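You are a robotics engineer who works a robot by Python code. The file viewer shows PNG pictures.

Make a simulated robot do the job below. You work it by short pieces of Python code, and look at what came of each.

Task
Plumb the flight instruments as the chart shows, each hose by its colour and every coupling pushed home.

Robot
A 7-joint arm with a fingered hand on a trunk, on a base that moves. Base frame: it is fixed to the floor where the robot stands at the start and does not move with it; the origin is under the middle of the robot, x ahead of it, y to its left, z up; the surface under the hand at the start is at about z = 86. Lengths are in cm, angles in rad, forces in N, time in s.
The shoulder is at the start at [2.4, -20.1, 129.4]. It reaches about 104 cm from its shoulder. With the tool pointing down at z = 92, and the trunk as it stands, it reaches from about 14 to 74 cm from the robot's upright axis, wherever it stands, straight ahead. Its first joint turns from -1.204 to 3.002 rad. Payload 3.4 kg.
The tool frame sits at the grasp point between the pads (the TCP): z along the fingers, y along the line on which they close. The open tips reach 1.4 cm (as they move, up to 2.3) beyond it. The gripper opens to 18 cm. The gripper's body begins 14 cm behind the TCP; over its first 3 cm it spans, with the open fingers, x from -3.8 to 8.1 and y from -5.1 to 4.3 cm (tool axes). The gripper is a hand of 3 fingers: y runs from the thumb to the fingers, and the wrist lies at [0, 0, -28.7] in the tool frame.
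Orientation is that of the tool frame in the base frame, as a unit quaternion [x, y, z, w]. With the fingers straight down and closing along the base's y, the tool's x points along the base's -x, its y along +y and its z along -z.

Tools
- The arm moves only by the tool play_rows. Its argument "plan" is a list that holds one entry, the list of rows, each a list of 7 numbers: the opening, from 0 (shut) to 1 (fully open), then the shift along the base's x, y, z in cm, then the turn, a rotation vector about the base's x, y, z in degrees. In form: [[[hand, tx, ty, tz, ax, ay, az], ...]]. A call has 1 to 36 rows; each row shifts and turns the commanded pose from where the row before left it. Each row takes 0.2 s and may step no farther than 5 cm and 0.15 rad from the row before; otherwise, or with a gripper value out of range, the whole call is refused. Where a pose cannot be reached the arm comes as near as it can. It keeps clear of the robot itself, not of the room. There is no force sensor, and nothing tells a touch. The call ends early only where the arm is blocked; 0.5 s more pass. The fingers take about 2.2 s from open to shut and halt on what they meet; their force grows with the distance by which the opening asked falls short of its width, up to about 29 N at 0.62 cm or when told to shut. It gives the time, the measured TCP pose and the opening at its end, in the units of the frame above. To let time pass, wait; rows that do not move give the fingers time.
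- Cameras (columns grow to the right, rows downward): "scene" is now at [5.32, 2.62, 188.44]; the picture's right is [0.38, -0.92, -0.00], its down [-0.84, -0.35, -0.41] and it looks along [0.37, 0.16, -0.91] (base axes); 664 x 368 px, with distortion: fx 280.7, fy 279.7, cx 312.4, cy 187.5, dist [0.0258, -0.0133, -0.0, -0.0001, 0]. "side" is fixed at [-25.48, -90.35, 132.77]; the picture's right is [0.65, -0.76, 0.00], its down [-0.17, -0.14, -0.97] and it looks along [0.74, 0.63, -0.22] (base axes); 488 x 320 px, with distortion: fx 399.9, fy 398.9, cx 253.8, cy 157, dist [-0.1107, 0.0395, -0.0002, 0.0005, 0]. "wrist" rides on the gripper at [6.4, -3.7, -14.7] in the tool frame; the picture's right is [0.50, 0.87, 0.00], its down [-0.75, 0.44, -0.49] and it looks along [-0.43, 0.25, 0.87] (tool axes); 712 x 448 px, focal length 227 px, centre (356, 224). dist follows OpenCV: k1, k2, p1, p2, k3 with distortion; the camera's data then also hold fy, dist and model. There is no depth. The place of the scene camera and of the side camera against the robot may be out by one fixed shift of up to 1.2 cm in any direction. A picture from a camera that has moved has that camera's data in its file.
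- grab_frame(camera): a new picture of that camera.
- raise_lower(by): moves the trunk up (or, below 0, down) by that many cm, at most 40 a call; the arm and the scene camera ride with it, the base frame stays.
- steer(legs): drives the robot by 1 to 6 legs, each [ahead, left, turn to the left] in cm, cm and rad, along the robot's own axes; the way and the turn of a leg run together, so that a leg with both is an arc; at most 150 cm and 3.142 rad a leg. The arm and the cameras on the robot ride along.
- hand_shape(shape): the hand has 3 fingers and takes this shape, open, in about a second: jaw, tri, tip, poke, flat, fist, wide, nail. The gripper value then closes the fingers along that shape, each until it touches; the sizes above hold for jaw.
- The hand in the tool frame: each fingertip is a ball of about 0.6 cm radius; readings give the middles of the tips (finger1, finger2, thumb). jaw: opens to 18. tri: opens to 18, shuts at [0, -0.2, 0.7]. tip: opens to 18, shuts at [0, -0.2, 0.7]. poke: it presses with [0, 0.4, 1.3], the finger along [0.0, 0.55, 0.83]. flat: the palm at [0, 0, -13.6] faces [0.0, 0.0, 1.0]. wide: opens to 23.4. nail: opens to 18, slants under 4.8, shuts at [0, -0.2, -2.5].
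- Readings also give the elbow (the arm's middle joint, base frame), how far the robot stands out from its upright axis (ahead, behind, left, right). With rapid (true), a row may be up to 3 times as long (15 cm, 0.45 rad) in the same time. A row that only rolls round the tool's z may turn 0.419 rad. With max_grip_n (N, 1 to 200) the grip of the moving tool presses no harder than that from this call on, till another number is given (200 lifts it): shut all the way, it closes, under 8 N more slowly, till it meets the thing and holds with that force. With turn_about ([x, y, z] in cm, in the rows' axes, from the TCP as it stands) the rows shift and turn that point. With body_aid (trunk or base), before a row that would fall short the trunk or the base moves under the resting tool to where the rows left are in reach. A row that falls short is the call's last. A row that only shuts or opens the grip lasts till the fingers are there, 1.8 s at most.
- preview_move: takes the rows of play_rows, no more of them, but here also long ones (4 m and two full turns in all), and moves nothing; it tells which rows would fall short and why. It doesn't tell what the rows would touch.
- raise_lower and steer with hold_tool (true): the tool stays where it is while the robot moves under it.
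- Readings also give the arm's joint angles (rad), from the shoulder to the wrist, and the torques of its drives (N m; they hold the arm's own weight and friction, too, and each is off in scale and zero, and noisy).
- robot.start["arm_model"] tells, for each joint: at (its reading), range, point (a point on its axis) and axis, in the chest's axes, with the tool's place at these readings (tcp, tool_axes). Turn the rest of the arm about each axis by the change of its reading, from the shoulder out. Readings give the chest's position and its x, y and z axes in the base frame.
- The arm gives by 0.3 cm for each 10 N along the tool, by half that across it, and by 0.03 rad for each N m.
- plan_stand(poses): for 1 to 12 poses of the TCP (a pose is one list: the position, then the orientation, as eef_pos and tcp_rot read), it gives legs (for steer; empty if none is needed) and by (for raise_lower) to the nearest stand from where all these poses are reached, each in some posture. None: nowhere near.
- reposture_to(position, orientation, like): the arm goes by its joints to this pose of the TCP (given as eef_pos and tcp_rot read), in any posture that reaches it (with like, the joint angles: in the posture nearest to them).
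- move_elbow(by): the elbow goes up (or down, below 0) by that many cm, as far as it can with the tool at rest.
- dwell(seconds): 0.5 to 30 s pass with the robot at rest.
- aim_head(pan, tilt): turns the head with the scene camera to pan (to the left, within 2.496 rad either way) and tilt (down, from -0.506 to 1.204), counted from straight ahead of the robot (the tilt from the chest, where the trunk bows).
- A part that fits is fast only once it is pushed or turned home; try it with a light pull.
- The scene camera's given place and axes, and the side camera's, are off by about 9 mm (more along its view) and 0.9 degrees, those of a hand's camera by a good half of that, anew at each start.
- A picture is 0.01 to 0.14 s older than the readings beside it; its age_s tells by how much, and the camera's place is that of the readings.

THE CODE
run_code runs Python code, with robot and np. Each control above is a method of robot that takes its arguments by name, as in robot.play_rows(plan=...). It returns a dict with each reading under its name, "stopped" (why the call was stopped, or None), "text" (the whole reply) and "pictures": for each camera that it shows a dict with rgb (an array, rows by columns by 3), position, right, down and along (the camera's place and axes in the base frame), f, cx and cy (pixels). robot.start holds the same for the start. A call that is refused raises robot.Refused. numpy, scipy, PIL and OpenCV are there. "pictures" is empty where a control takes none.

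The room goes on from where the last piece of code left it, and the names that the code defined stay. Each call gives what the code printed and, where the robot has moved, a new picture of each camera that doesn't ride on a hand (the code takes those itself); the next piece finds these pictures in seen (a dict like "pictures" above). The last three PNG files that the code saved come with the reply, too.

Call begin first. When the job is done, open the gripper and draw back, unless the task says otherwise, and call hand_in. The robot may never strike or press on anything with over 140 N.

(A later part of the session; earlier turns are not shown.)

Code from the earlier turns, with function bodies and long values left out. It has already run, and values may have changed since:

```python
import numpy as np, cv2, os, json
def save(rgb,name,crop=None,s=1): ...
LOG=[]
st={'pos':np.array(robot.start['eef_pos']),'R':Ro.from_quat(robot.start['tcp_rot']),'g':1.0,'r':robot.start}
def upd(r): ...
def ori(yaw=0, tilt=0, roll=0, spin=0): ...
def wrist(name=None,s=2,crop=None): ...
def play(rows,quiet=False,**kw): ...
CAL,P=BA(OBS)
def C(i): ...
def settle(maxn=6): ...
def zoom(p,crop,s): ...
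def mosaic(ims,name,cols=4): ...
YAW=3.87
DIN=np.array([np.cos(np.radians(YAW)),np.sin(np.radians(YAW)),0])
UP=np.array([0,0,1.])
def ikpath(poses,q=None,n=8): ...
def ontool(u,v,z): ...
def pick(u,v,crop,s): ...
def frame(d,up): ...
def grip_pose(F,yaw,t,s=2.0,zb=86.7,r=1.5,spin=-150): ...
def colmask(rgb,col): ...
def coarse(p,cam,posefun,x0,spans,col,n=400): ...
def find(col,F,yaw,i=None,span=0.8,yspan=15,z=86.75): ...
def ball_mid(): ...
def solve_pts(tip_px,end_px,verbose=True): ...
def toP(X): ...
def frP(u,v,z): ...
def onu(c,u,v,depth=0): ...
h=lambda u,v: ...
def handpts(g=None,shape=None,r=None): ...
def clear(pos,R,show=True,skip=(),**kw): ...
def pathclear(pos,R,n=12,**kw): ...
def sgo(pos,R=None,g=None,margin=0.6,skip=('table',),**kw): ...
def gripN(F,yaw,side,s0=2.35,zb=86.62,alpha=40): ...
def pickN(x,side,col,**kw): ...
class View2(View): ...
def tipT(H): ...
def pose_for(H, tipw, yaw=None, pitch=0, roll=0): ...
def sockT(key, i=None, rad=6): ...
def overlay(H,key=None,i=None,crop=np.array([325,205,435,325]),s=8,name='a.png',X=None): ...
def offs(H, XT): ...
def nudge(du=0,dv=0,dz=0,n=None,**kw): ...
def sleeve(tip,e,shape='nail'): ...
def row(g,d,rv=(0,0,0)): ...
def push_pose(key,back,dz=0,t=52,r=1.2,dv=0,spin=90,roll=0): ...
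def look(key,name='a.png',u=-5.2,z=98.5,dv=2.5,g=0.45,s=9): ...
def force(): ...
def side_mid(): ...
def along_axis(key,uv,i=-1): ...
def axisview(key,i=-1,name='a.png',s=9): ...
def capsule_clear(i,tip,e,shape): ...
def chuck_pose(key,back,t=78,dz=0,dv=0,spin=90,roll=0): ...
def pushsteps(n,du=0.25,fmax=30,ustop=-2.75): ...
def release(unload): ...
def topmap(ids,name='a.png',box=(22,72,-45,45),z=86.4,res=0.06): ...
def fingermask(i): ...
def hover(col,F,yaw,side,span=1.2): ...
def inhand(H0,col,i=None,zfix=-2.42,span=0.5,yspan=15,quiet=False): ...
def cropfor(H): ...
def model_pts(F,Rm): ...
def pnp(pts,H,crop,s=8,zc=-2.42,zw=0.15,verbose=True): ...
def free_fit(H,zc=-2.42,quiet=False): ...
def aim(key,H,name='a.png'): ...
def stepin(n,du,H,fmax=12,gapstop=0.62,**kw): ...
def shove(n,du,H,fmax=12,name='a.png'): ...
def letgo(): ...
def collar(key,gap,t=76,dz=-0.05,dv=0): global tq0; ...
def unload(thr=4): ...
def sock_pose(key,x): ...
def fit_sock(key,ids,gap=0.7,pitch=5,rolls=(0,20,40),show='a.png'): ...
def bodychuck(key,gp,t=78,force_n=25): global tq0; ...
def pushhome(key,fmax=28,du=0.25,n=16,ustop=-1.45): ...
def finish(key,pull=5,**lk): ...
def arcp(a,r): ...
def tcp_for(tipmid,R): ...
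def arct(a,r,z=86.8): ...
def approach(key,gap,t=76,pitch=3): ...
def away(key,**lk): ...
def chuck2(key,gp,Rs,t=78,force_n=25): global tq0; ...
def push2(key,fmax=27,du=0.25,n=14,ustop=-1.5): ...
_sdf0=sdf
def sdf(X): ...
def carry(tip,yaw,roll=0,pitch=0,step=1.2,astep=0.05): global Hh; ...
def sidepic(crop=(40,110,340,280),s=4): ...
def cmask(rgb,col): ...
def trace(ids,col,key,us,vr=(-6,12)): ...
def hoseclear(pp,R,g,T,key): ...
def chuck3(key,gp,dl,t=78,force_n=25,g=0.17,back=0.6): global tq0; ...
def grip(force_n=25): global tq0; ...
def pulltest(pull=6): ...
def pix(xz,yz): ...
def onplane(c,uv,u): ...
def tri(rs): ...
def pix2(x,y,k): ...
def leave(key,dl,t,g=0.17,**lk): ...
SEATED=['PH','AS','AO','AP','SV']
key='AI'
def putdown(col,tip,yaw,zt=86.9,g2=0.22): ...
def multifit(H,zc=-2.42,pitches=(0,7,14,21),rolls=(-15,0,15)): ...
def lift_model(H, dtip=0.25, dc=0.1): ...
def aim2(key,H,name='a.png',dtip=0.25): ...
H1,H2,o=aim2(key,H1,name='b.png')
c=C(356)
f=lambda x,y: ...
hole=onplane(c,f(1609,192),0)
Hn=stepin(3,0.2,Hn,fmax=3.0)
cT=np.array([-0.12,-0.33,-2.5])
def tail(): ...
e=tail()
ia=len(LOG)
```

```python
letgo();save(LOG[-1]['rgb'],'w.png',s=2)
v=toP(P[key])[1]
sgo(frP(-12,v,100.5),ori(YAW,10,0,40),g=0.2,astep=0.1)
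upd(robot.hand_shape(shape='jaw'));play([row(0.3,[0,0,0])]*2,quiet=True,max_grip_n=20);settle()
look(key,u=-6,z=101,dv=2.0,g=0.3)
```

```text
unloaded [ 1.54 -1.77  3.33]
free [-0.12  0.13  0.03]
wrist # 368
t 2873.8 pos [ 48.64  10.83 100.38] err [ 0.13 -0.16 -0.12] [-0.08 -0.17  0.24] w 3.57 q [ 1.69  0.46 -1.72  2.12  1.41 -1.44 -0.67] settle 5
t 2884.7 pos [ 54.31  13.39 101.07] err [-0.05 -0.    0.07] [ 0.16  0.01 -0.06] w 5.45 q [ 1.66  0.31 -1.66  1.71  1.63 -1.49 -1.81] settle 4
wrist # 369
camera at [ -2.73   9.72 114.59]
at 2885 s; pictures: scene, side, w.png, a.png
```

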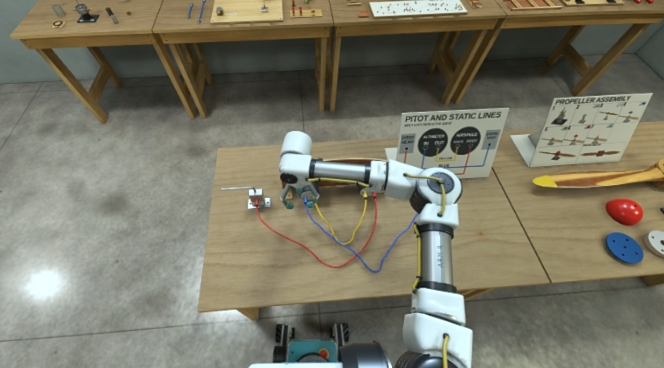

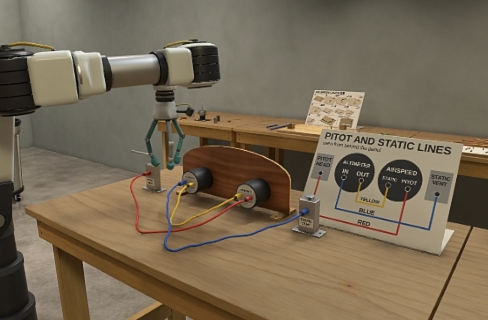

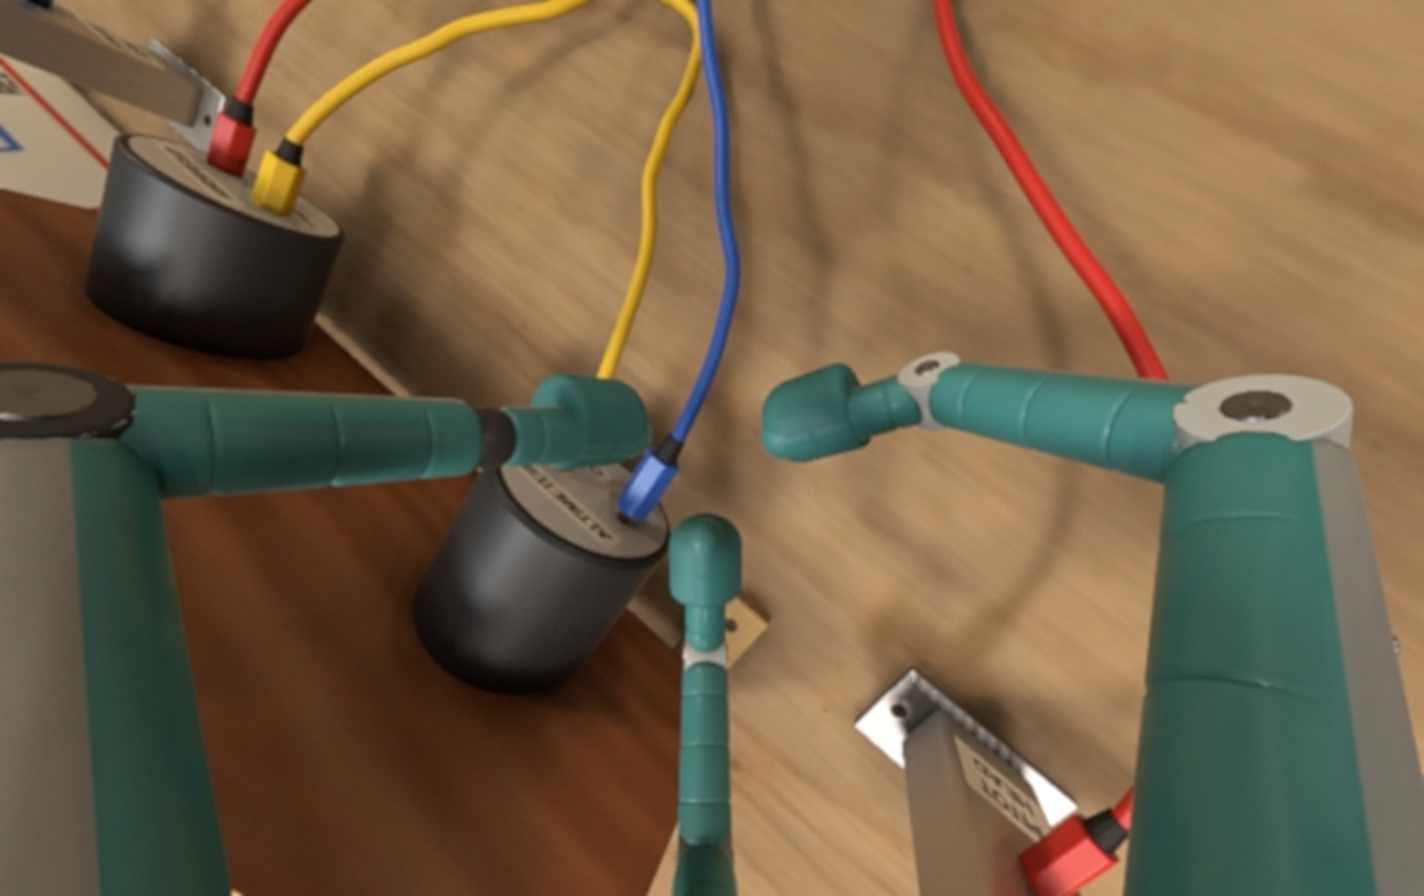

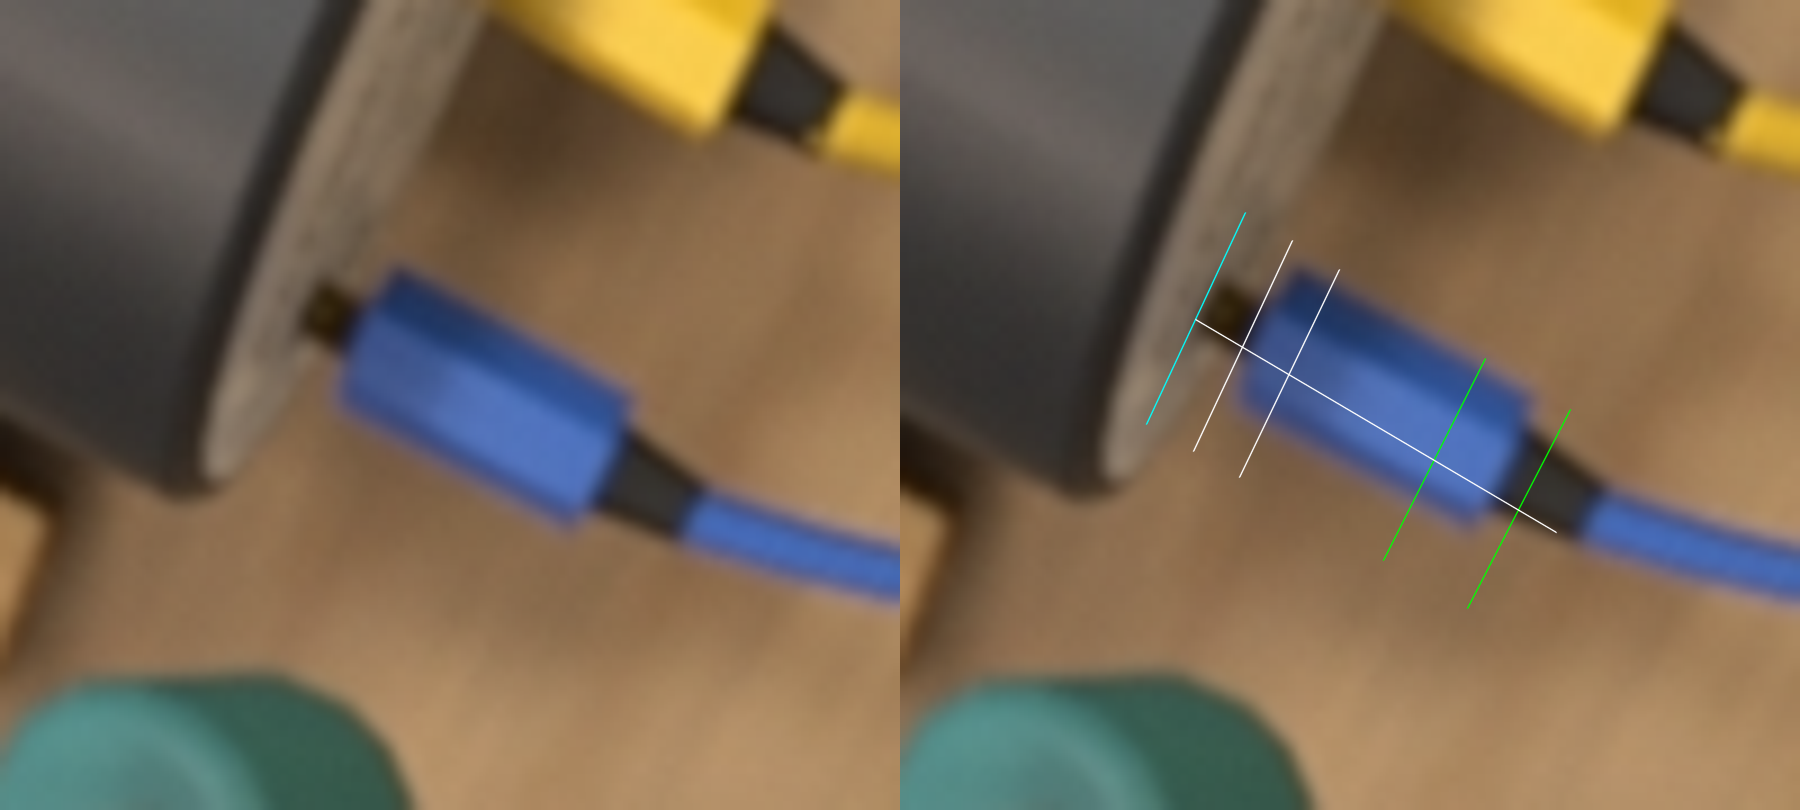

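```python
gap=0.62;il=len(LOG)-1
pp,RR=chuck_pose(key,gap+5,dz=7,t=45);sgo(pp,RR,g=0.18,quiet=True);wrist()
pp,RR=chuck_pose(key,gap+3.7,dz=4.5,t=72,spin=75);ikpath([('p',pp,RR)]);sgo(pp,RR,g=0.18,step=1.0,astep=0.05)
print('elbow',st['r']['elbow']);wrist('w.png')
Fs,Rs=fit_sock(key,[il,len(LOG)-2,len(LOG)-1],gap=gap,pitch=2)
ids=[368,369,len(LOG)-2,len(LOG)-1]
TB=trace(ids,'b',key,np.arange(-5,-17,-1.5),vr=(-12,3));TY=trace(ids,'y',key,np.arange(-4,-16,-1.5),vr=(-16,-2));print(TB);print(TY)
for dl in (-45,-35,-25,-15,0,15,30):
    R=ori(YAW,73,0,90+dl);pp=frP(-2.6,toP(P[key])[1],93.0)-R.apply([0,0,.72]);print(dl,[min(hoseclear(pp+dz*UP,R,0.17,T,key) for dz in np.arange(0,4,.5)) for T in (TB,TY)],end=' ');clear(pp,R,g=0.17)
```

```text
wrist # 370
p [ 1.34  0.4  -2.21  2.11 -0.21 -1.69 -0.78] err 0.0 elbow [ 35.4  -23.75 118.65] wrist [ 28.24   9.61 106.67]
t 2899.2 pos [55.54 11.55 98.11] err [0.05 0.09 0.32] [-0.09  0.1   0.24] w 3.32 q [ 1.33  0.41 -2.19  2.12 -0.22 -1.69 -0.8 ] settle 4
elbow [35.53, -23.76, 118.59]
wrist # 371
AI gap,roll,yaw,pitch [0.7  1.32 4.54 0.07] 1.141 grip point [-2.58 13.69 93.06] socket [ 0.   13.92 93.07]
[[ -5.    -0.35  92.58   3.     0.09   0.29]
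 [ -6.5   -0.67  92.42   0.     0.07   0.27]
 [ -8.    -1.22  91.87   0.     0.07   0.25]
 [ -9.5   -1.83  92.45   3.     0.04   0.11]
 [-11.    -3.09  91.22   6.     0.15   0.39]
 [-12.5   -4.47  91.     9.     0.05   0.08]
 [-14.    -6.36  89.51   5.     0.09   0.24]
 [-15.5   -7.52  90.01   6.     0.16   0.37]]
[[ -4.    -4.4   92.05   1.     0.     0.23]
 [ -5.5   -4.58  92.4    0.     0.15   0.52]
 [ -7.    -5.11  92.03   0.     0.14   0.5 ]
 [ -8.5   -5.84  91.39   0.     0.16   0.49]
 [-10.    -6.86  91.05   0.     0.17   0.46]
 [-11.5   -8.31  90.29   0.     0.18   0.56]
 [-13.    -9.1   90.4    1.     0.     0.  ]
 [-14.5   -9.92  88.65   6.     0.26   0.55]]
-45 [(np.float64(-0.82), 'f11', np.float64(-7.3)), (np.float64(2.79), 'f10', np.float64(-5.2))] clear [(1.31, 'plugAO', 'th0'), (1.54, 'alt', 'th0'), (2.59, 'table', 'f12'), (7.96, 'feet', 'f20')]
-35 [(np.float64(-0.83), 'f11', np.float64(-9.8)), (np.float64(2.21), 'f10', np.float64(-5.4))] clear [(1.47, 'alt', 'th0'), (1.67, 'plugAO', 'th0'), (2.95, 'table', 'f12'), (7.74, 'feet', 'f20')]
-25 [(np.float64(-0.81), 'f11', np.float64(-11.4)), (np.float64(1.6), 'f11', np.float64(-6.1))] clear [(1.42, 'alt', 'th0'), (1.51, 'plugAO', 'f11'), (3.48, 'table', 'f12'), (7.56, 'feet', 'f20')]
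-15 [(np.float64(-0.68), 'f12', np.float64(-12.1)), (np.float64(1.04), 'f11', np.float64(-6.1))] clear [(0.85, 'plugAO', 'f11'), (1.38, 'alt', 'th0'), (4.17, 'table', 'f12'), (7.42, 'feet', 'f20')]
0 [(np.float64(0.82), 'f12', np.float64(-12.5)), (np.float64(0.31), 'f11', np.float64(-6.8))] clear [(-0.17, 'plugAO', 'f11'), (1.36, 'alt', 'th0'), (5.26, 'table', 'f10'), (7.3, 'feet', 'f20')]
15 [(np.float64(1.5), 'f20', np.float64(-5.0)), (np.float64(0.14), 'f11', np.float64(-6.0))] clear [(-0.96, 'plugAO', 'f11'), (1.38, 'alt', 'th0'), (4.17, 'table', 'f22'), (7.3, 'feet', 'f20')]
30 [(np.float64(0.9), 'f20', np.float64(-5.0)), (np.float64(0.78), 'f10', np.float64(-5.4))] clear [(-0.34, 'plugAO', 'f10'), (1.44, 'alt', 'th0'), (3.2, 'table', 'f22'), (7.42, 'feet', 'f20')]
at 2899 s; pictures: scene, side, w.png, a.png
```

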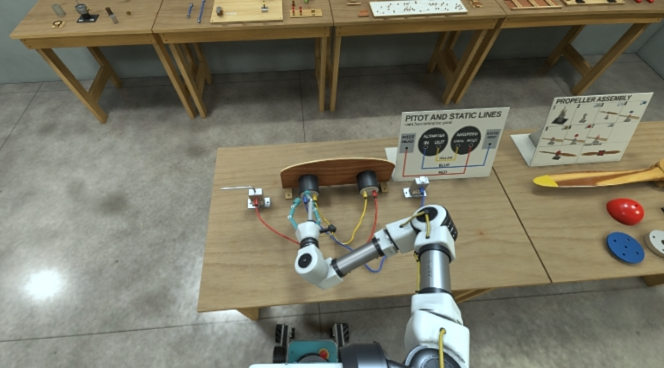

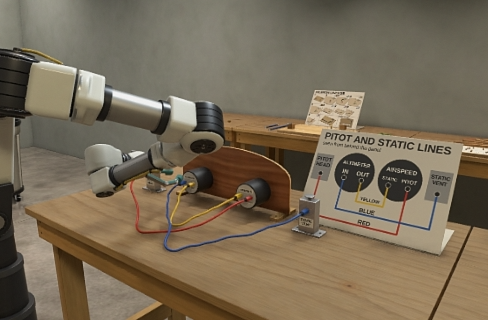

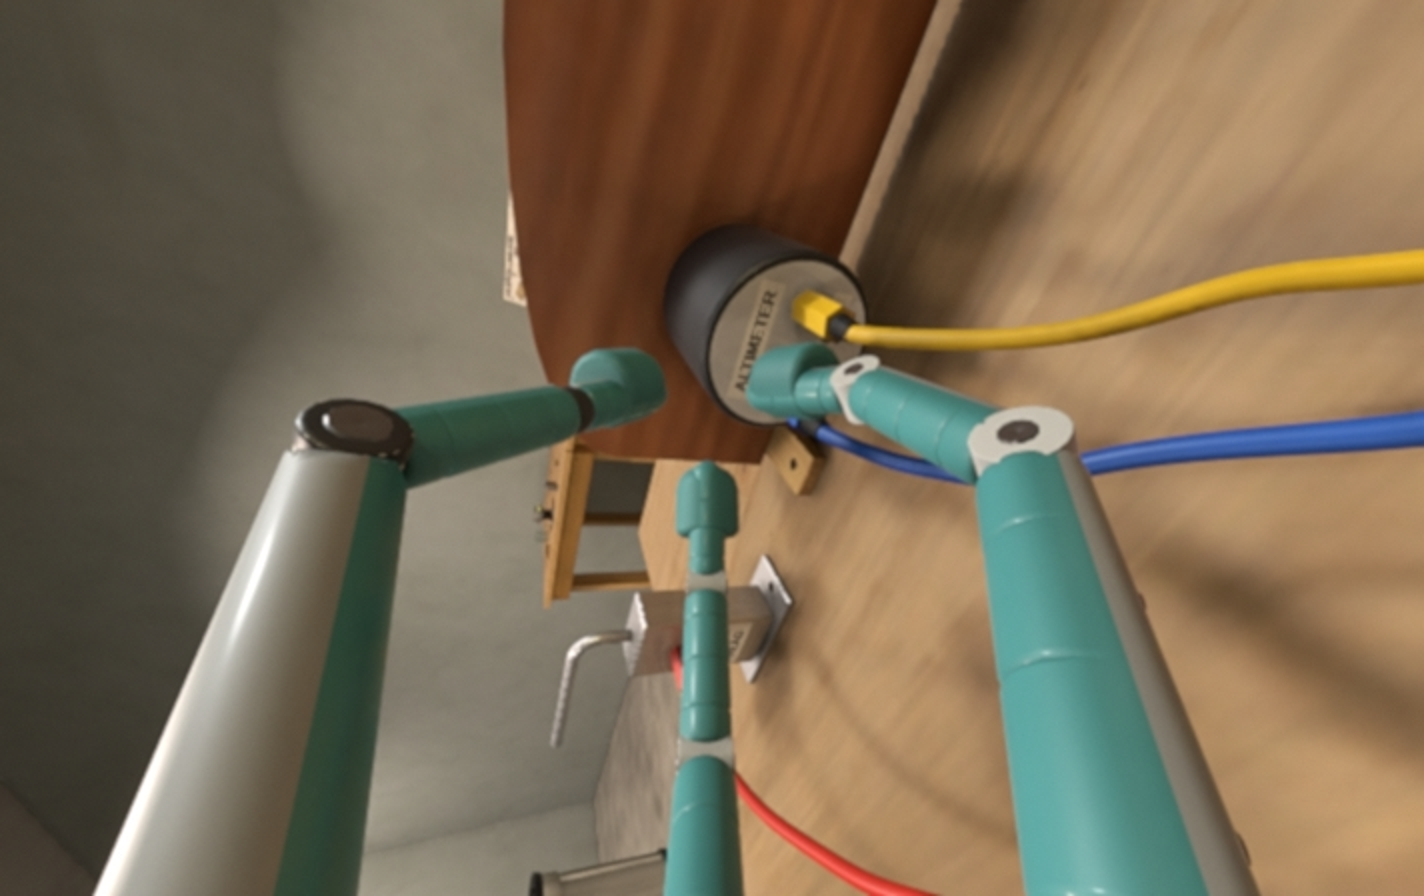

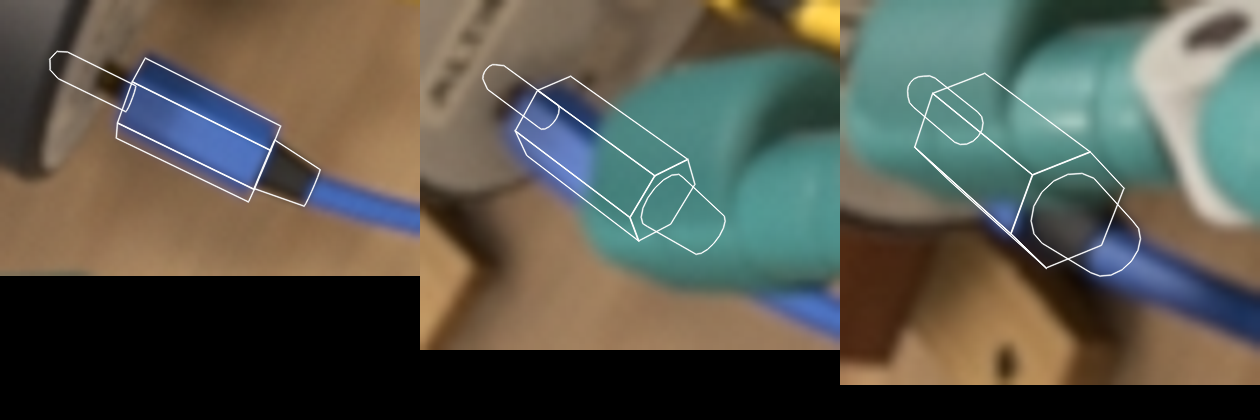

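```python
for dl,t in ((-8,71),(-10,69),(-6,69)):
    R=ori(YAW,t,0,90+dl);pp=frP(-2.6,13.8,93.0)-R.apply([0,0,.72]);print(dl,t,[min(hoseclear(pp+dz*UP,R,0.15,T,key) for dz in np.arange(0,4,.5)) for T in (TB,TY)],end=' ');clear(pp,R,g=0.15)
chuck3(key,[-2.65,13.82,93.03],-8,t=71,g=0.16,back=0.7);save(LOG[-1]['rgb'],'w.png',s=2)
Fs,Rs=fit_sock(key,[il,len(LOG)-2,len(LOG)-1],gap=gap,pitch=2,rolls=(0,-15,15))
```

```text
-8 71 [(np.float64(0.26), 'f12', np.float64(-12.3)), (np.float64(0.71), 'f11', np.float64(-6.8))] clear [(0.13, 'plugAO', 'f11'), (1.35, 'alt', 'th0'), (5.08, 'table', 'f11'), (7.52, 'feet', 'f20')]
-10 69 [(np.float64(0.28), 'f12', np.float64(-12.3)), (np.float64(0.82), 'f11', np.float64(-6.8))] clear [(0.14, 'plugAO', 'f11'), (1.29, 'alt', 'th0'), (5.11, 'table', 'f10'), (7.55, 'feet', 'f20')]
-6 69 [(np.float64(0.71), 'f12', np.float64(-12.3)), (np.float64(0.62), 'f11', np.float64(-6.8))] clear [(-0.14, 'plugAO', 'f11'), (1.29, 'alt', 'th0'), (5.21, 'table', 'f10'), (7.53, 'feet', 'f20')]
clear [(0.16, 'plugAO', 'f11'), (1.37, 'alt', 'th0'), (5.06, 'table', 'f11'), (7.52, 'feet', 'f20')]
Traceback (most recent call last):
  File "code184", line 3, in <module>
    chuck3(key,[-2.65,13.82,93.03],-8,t=71,g=0.16,back=0.7);save(LOG[-1]['rgb'],'w.png',s=2)
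    ~~~~~~^^^^^^^^^^^^^^^^^^^^^^^^^^^^^^^^^^^^^^^^^^^^^^^^^
  File "code138", line 5, in chuck3
    sgo(pp-back*DIN,R,g=g,step=0.6,quiet=True,margin=0.3);wrist();ia=len(LOG)-1
    ~~~^^^^^^^^^^^^^^^^^^^^^^^^^^^^^^^^^^^^^^^^^^^^^^^^^^
  File "code49", line 40, in sgo
    if c[0]<margin: raise RuntimeError(f'too close {c}')
                    ^^^^^^^^^^^^^^^^^^^^^^^^^^^^^^^^^^^^
RuntimeError: too close (-0.4, 'plugAO', 'f11')
at 2904 s; pictures: scene, side
```

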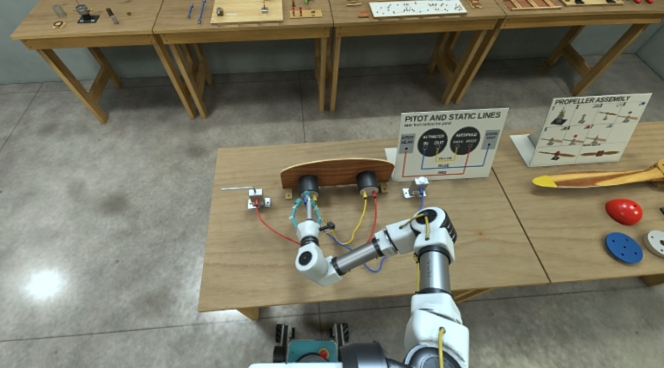

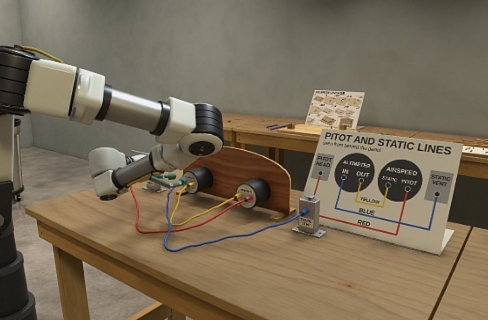

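```python
def sdf(X):
    out=_sdf0(X);X=np.atleast_2d(X)
    for k in SEATED:
        if k==globals().get('key'): continue
        t=np.clip((P[k]-X)@DIN,0,3.5);d=np.linalg.norm(X-(P[k]-t[:,None]*DIN),axis=1)
        out['plug'+k]=d-np.where(t<2.9,0.75,0.45)
    return out
chuck3(key,[-2.65,13.82,93.03],-8,t=71,g=0.16,back=0.7);save(LOG[-1]['rgb'],'w.png',s=2)
Fs,Rs=fit_sock(key,[il,len(LOG)-2,len(LOG)-1],gap=gap,pitch=2,rolls=(0,-15,15))
```

```text
clear [(1.08, 'plugAO', 'f10'), (1.37, 'alt', 'th0'), (5.06, 'table', 'f11'), (7.52, 'feet', 'f20')]
wrist # 372
t 2916.4 pos [57.27 11.53 93.33] err [0.1  0.05 0.07] [-0.28  0.37 -0.13] w 2.9 q [ 1.22  0.41 -2.15  1.98 -0.28 -1.59 -0.93] settle 3
wrist # 373
AI gap,roll,yaw,pitch [0.68 1.05 3.87 2.42] 1.104 grip point [-2.57 13.72 92.94] socket [ 0.   13.92 93.07]
at 2916 s; pictures: scene, side, b.png, w.png, a.png
```

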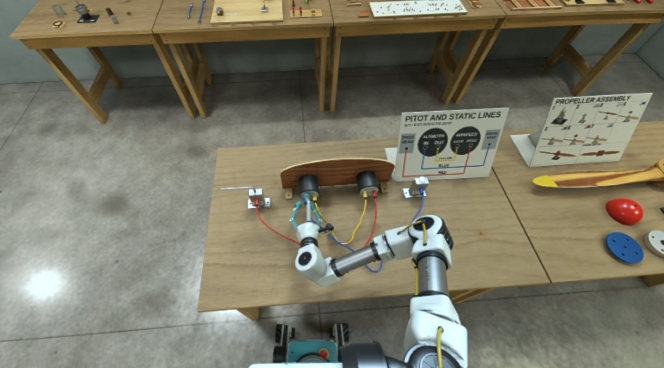

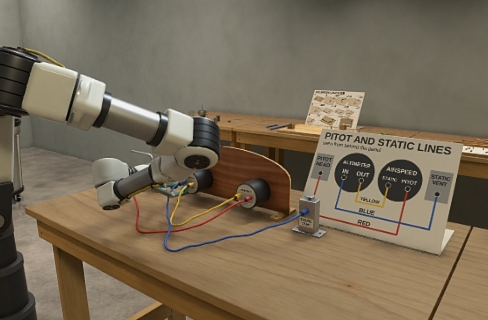

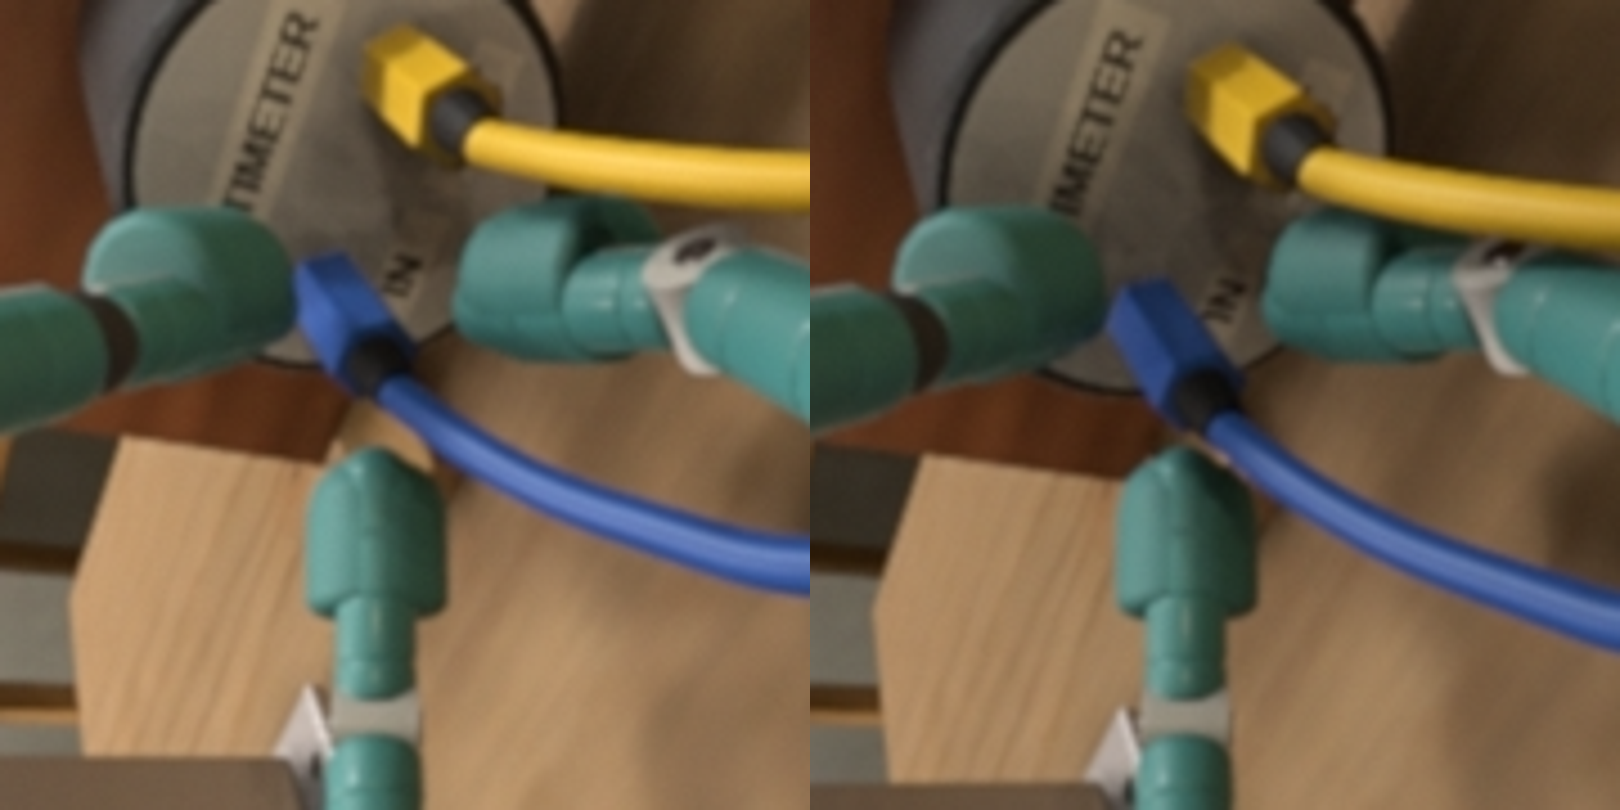

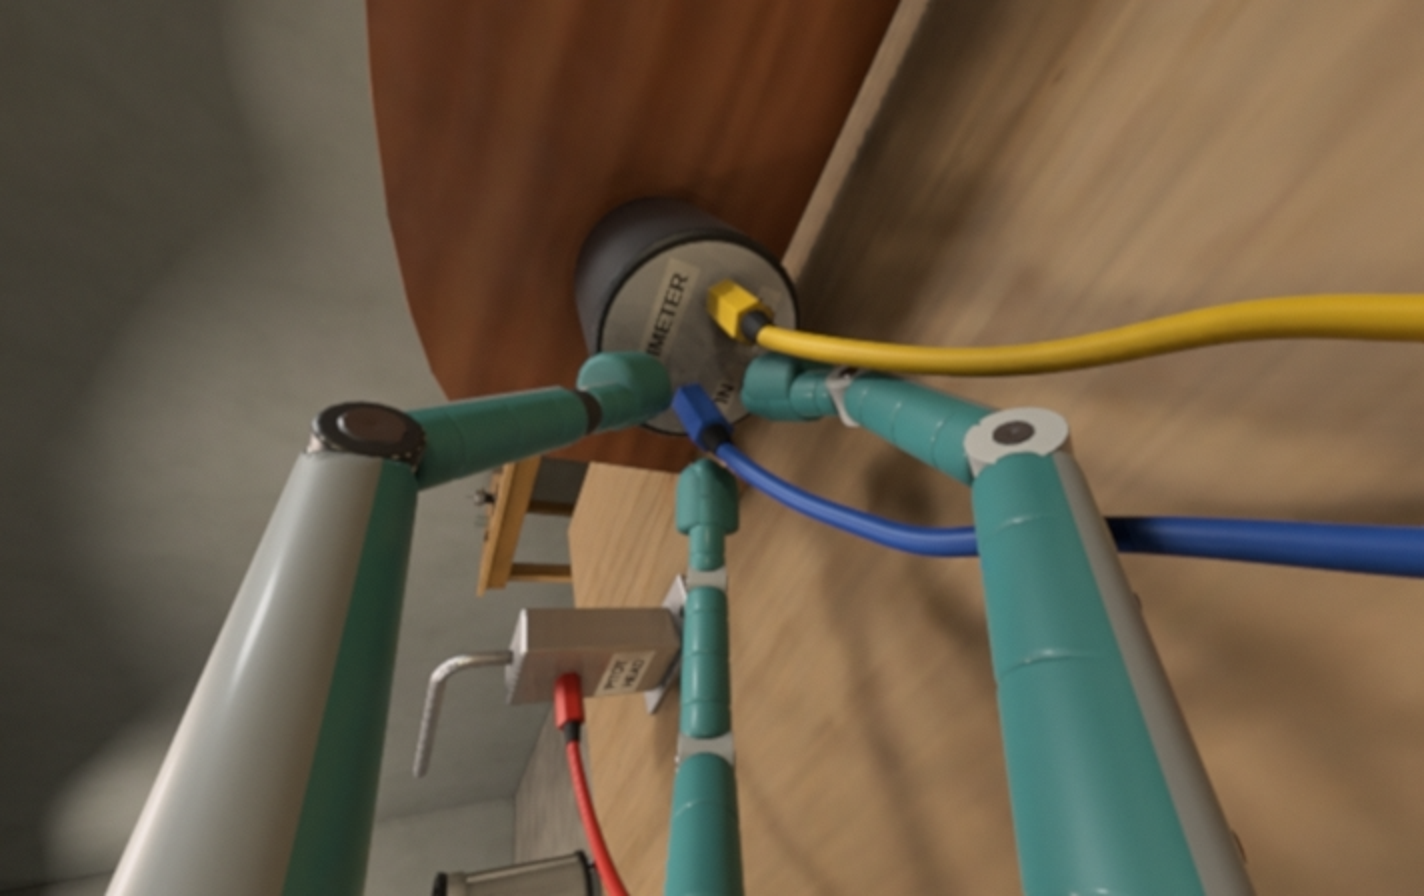

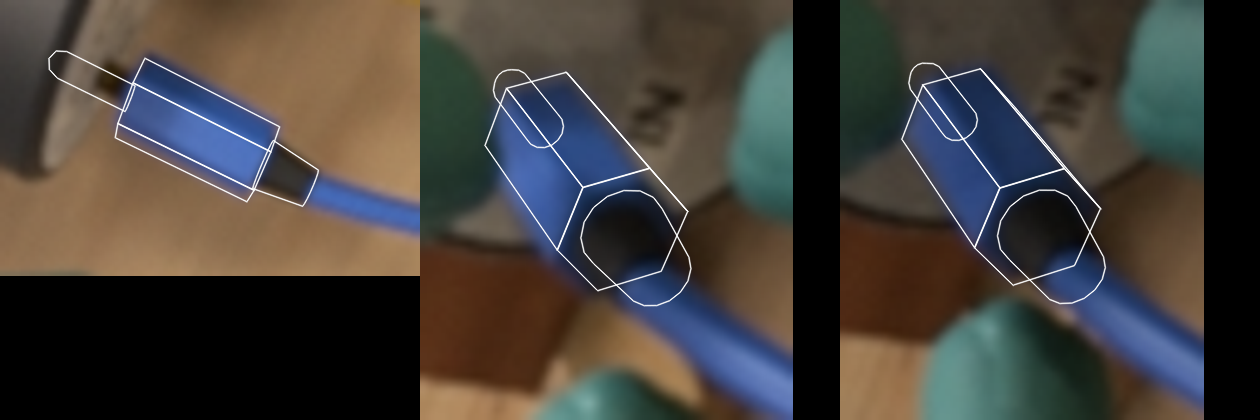

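```python
grip()
```

```text
closed w 1.17 tips [ 0.9   0.56  0.55 -0.84  0.61  0.72 -0.03 -0.79  0.43] z [92.51 92.63 93.93] pos [57.39 11.43 93.33] tq [15.58 -0.78  6.78  4.44 -0.3  -0.46 -0.02]
[[-2.81 12.94 92.51]
 [-2.59 14.67 92.63]
 [-2.45 13.68 93.93]] mid [-2.62 13.76 93.02] [-3.35 -1.49 -1.43]
wrist # 374
at 2921 s; pictures: scene, side, b.png
```

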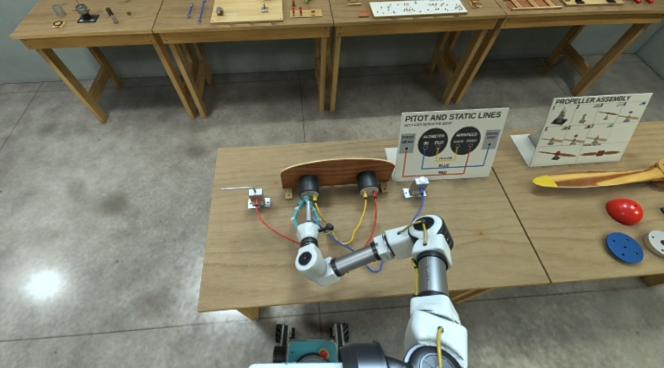

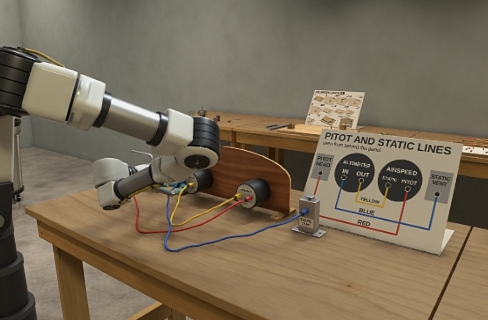

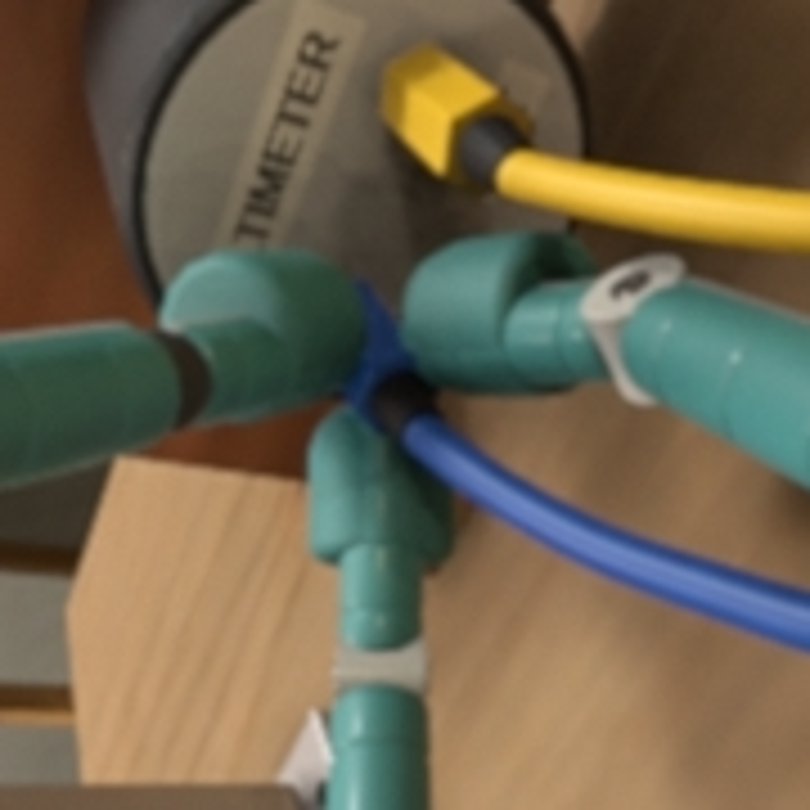

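```python
nudge(0.1,0.12,0.05);push2(key)
```

```text
wrist # 375
0 mid [-2.56 13.98 93.05] F [ 2.78  0.14 -0.81] w 1.07 tipmove [0.   0.09 0.09]
wrist # 376
1 mid [-2.51 13.91 93.14] F [ 6.71  0.4  -0.69] w 1.06 tipmove [0.   0.09 0.09]
wrist # 377
2 mid [-2.35 13.94 92.98] F [10.16  1.01 -1.84] w 1.07 tipmove [0.   0.09 0.09]
wrist # 378
3 mid [-2.31 13.86 92.98] F [12.75  1.15 -1.4 ] w 1.11 tipmove [0.14 0.19 0.09]
wrist # 379
4 mid [-1.99 13.93 92.97] F [10.75  0.97 -2.54] w 1.08 tipmove [0.12 0.11 0.09]
wrist # 380
5 mid [-1.75 13.88 93.19] F [15.26  1.42 -1.47] w 1.09 tipmove [0.07 0.11 0.09]
wrist # 381
6 mid [-1.85 14.14 92.99] F [17.62  2.04 -3.2 ] w 1.26 tipmove [0.23 0.17 0.24]
wrist # 382
7 mid [-1.83 13.95 92.93] F [22.14  2.33 -3.73] w 1.27 tipmove [0.27 0.24 0.38]
wrist # 383
8 mid [-1.85 13.85 92.93] F [24.89  2.8  -3.72] w 1.3 tipmove [0.27 0.29 0.38]
wrist # 384
9 mid [-1.68 14.01 93.05] F [28.02  2.8  -4.03] w 1.39 tipmove [0.2  0.47 0.49]
at 2955 s; pictures: scene, side, a.png
```

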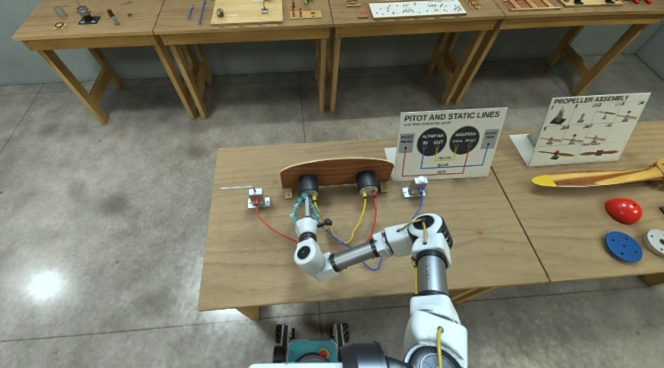

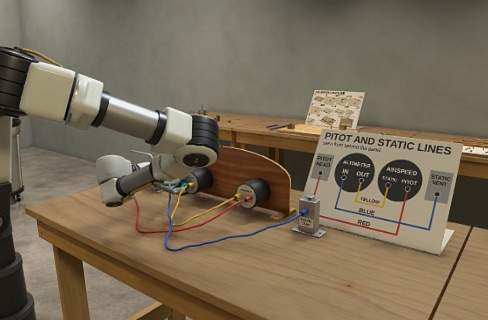

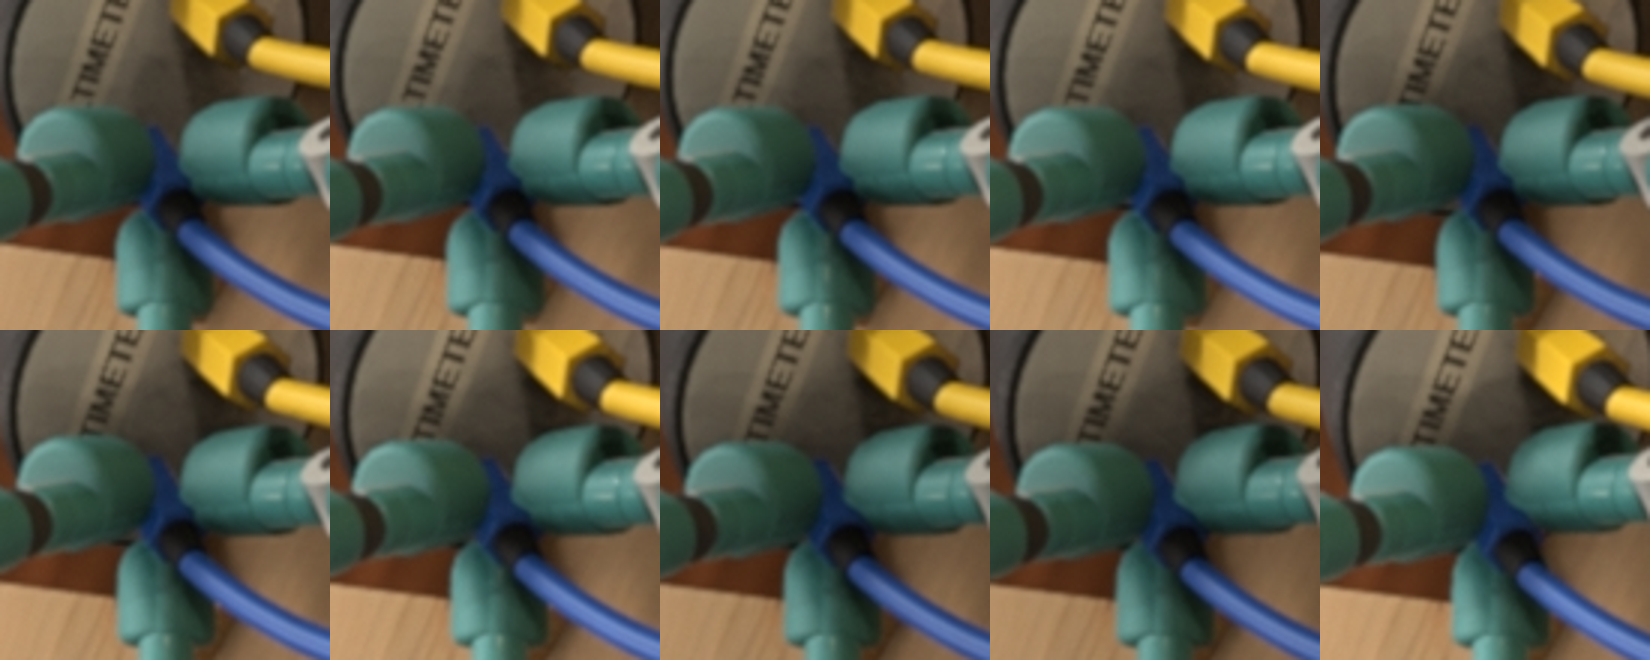

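```python
import inspect
print(key)
pulltest()
```

```text
AI
unloaded [ 0.34 -2.27 -2.56] [-1.72 13.87 92.99]
pull [-6.32 -3.36 -0.84] [-1.87 13.8  93.  ]
pressed back [ 5.04 -0.33 -3.27]
at 2989 s; pictures: scene, side
```

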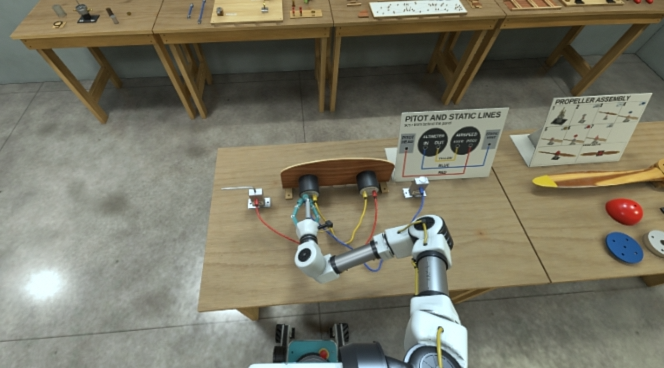

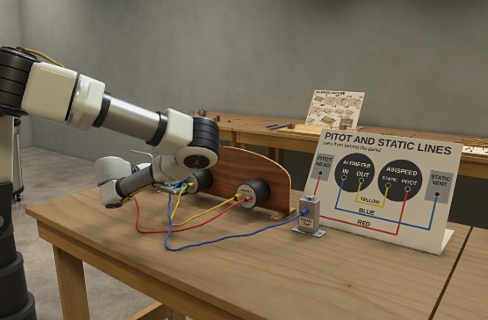

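```python
leave('AI',-8,71,g=0.16)
```

```text
open [-0.35 -0.27  0.44]
wrist # 385
wrist # 386
t 3014.8 pos [ 54.19  13.46 100.94] err [-0.17  0.07 -0.06] [ 0.25 -0.07 -0.06] w 5.29 q [ 1.58  0.32 -1.55  1.72  1.56 -1.59 -1.81] settle 3
wrist # 387
camera at [ -2.82   9.92 114.49]
at 3015 s; pictures: scene, side, w.png, a.png
```

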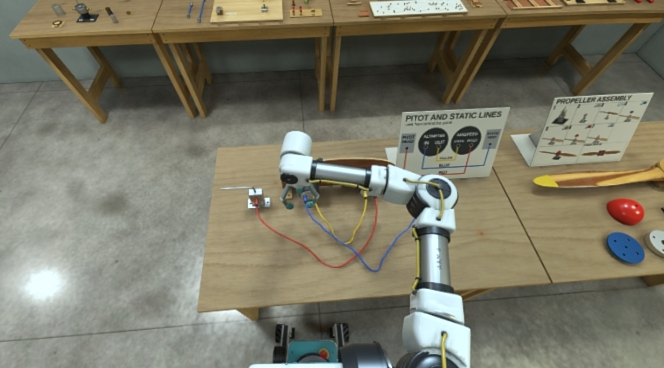

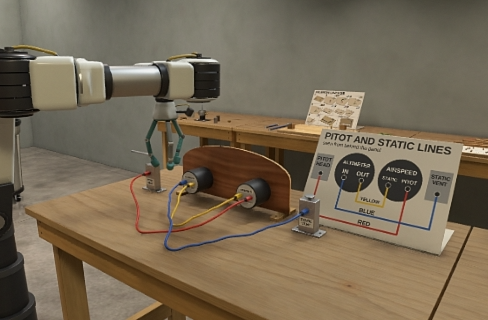

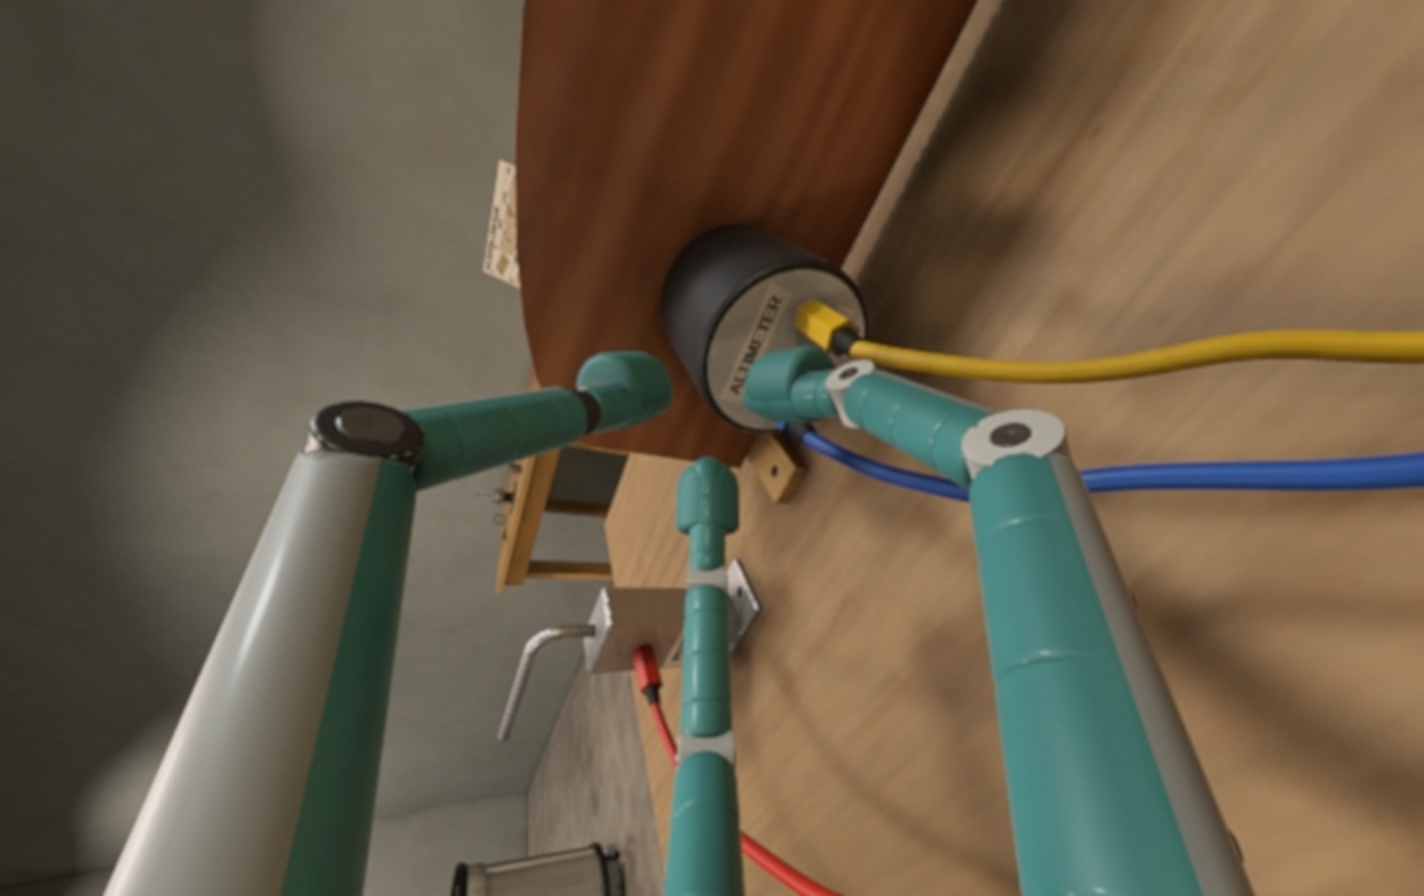

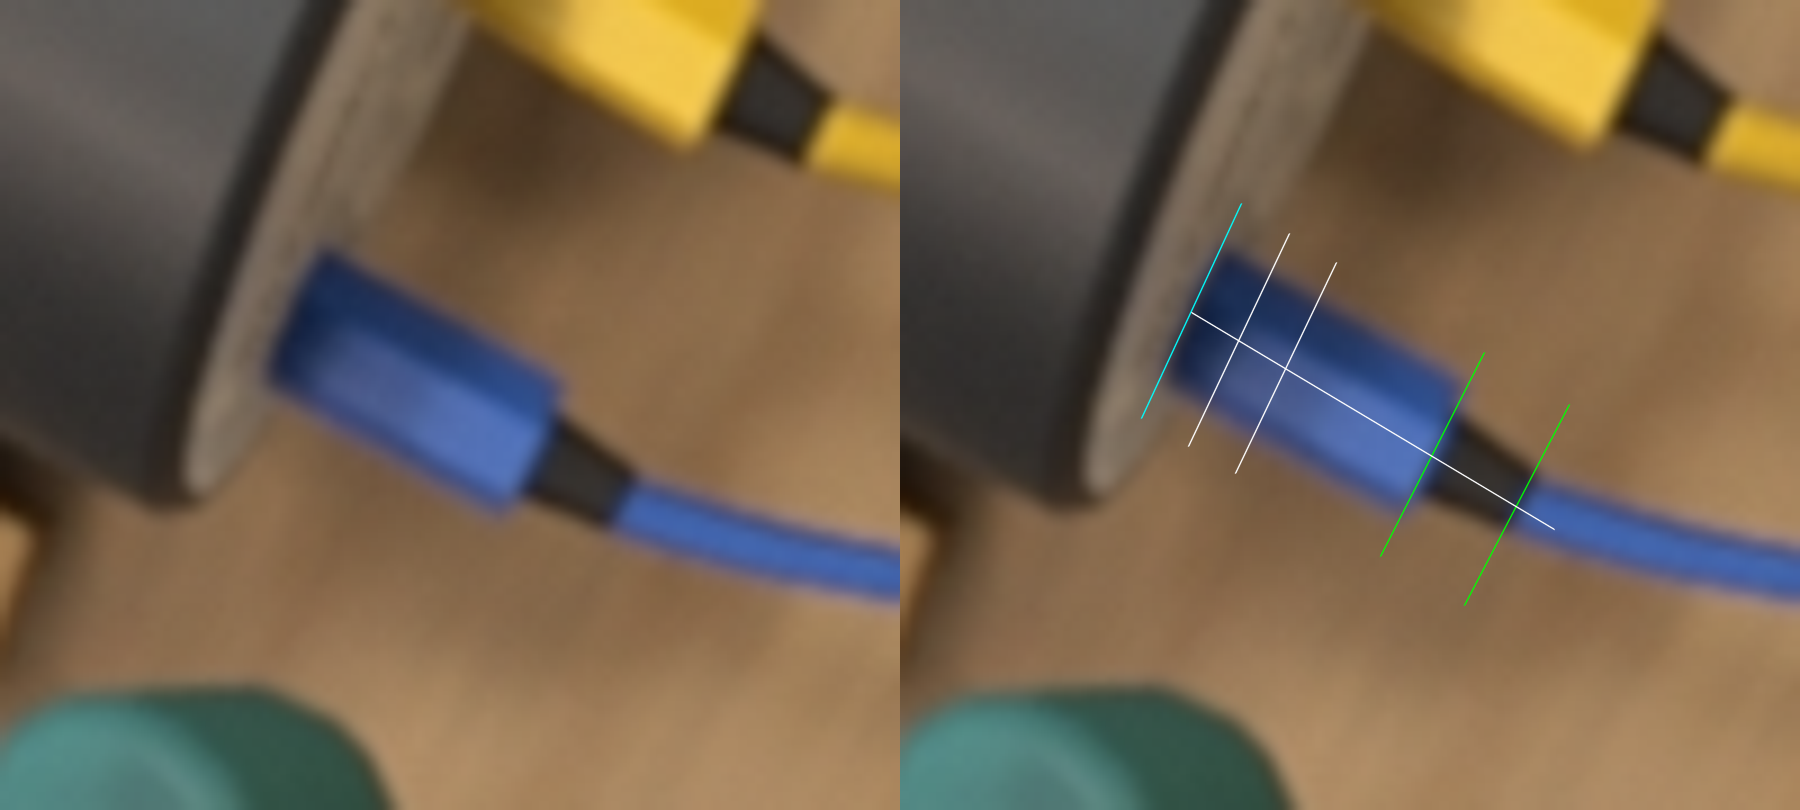

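```python
print({k:np.round(toP(P[k]),2) for k in P}); print(SEATED)
key='AO'
look('AO',u=-6.0,z=101,dv=2.0,g=0.3)
```

```text
{'AI': array([ 0.  , 13.92, 93.07]), 'AO': array([ 0.  , 10.12, 93.06]), 'AP': array([ -0.  , -13.92,  93.04]), 'AS': array([ -0.  , -10.11,  93.04]), 'FL': array([ 4.06, 20.51, 87.26]), 'FR': array([  4.05, -20.52,  87.25]), 'PH': array([ 0.02, 33.05, 93.07]), 'SV': array([  0.  , -32.94,  93.09])}
['PH', 'AS', 'AO', 'AP', 'SV']
t 3020.5 pos [ 54.61   9.66 100.95] err [-0.01  0.06 -0.05] [-0.16 -0.01  0.1 ] w 5.29 q [ 1.58  0.39 -1.55  1.76  1.56 -1.6  -1.85] settle 5
wrist # 388
camera at [ -2.55   6.11 114.65]
at 3021 s; pictures: scene, side, a.png
```

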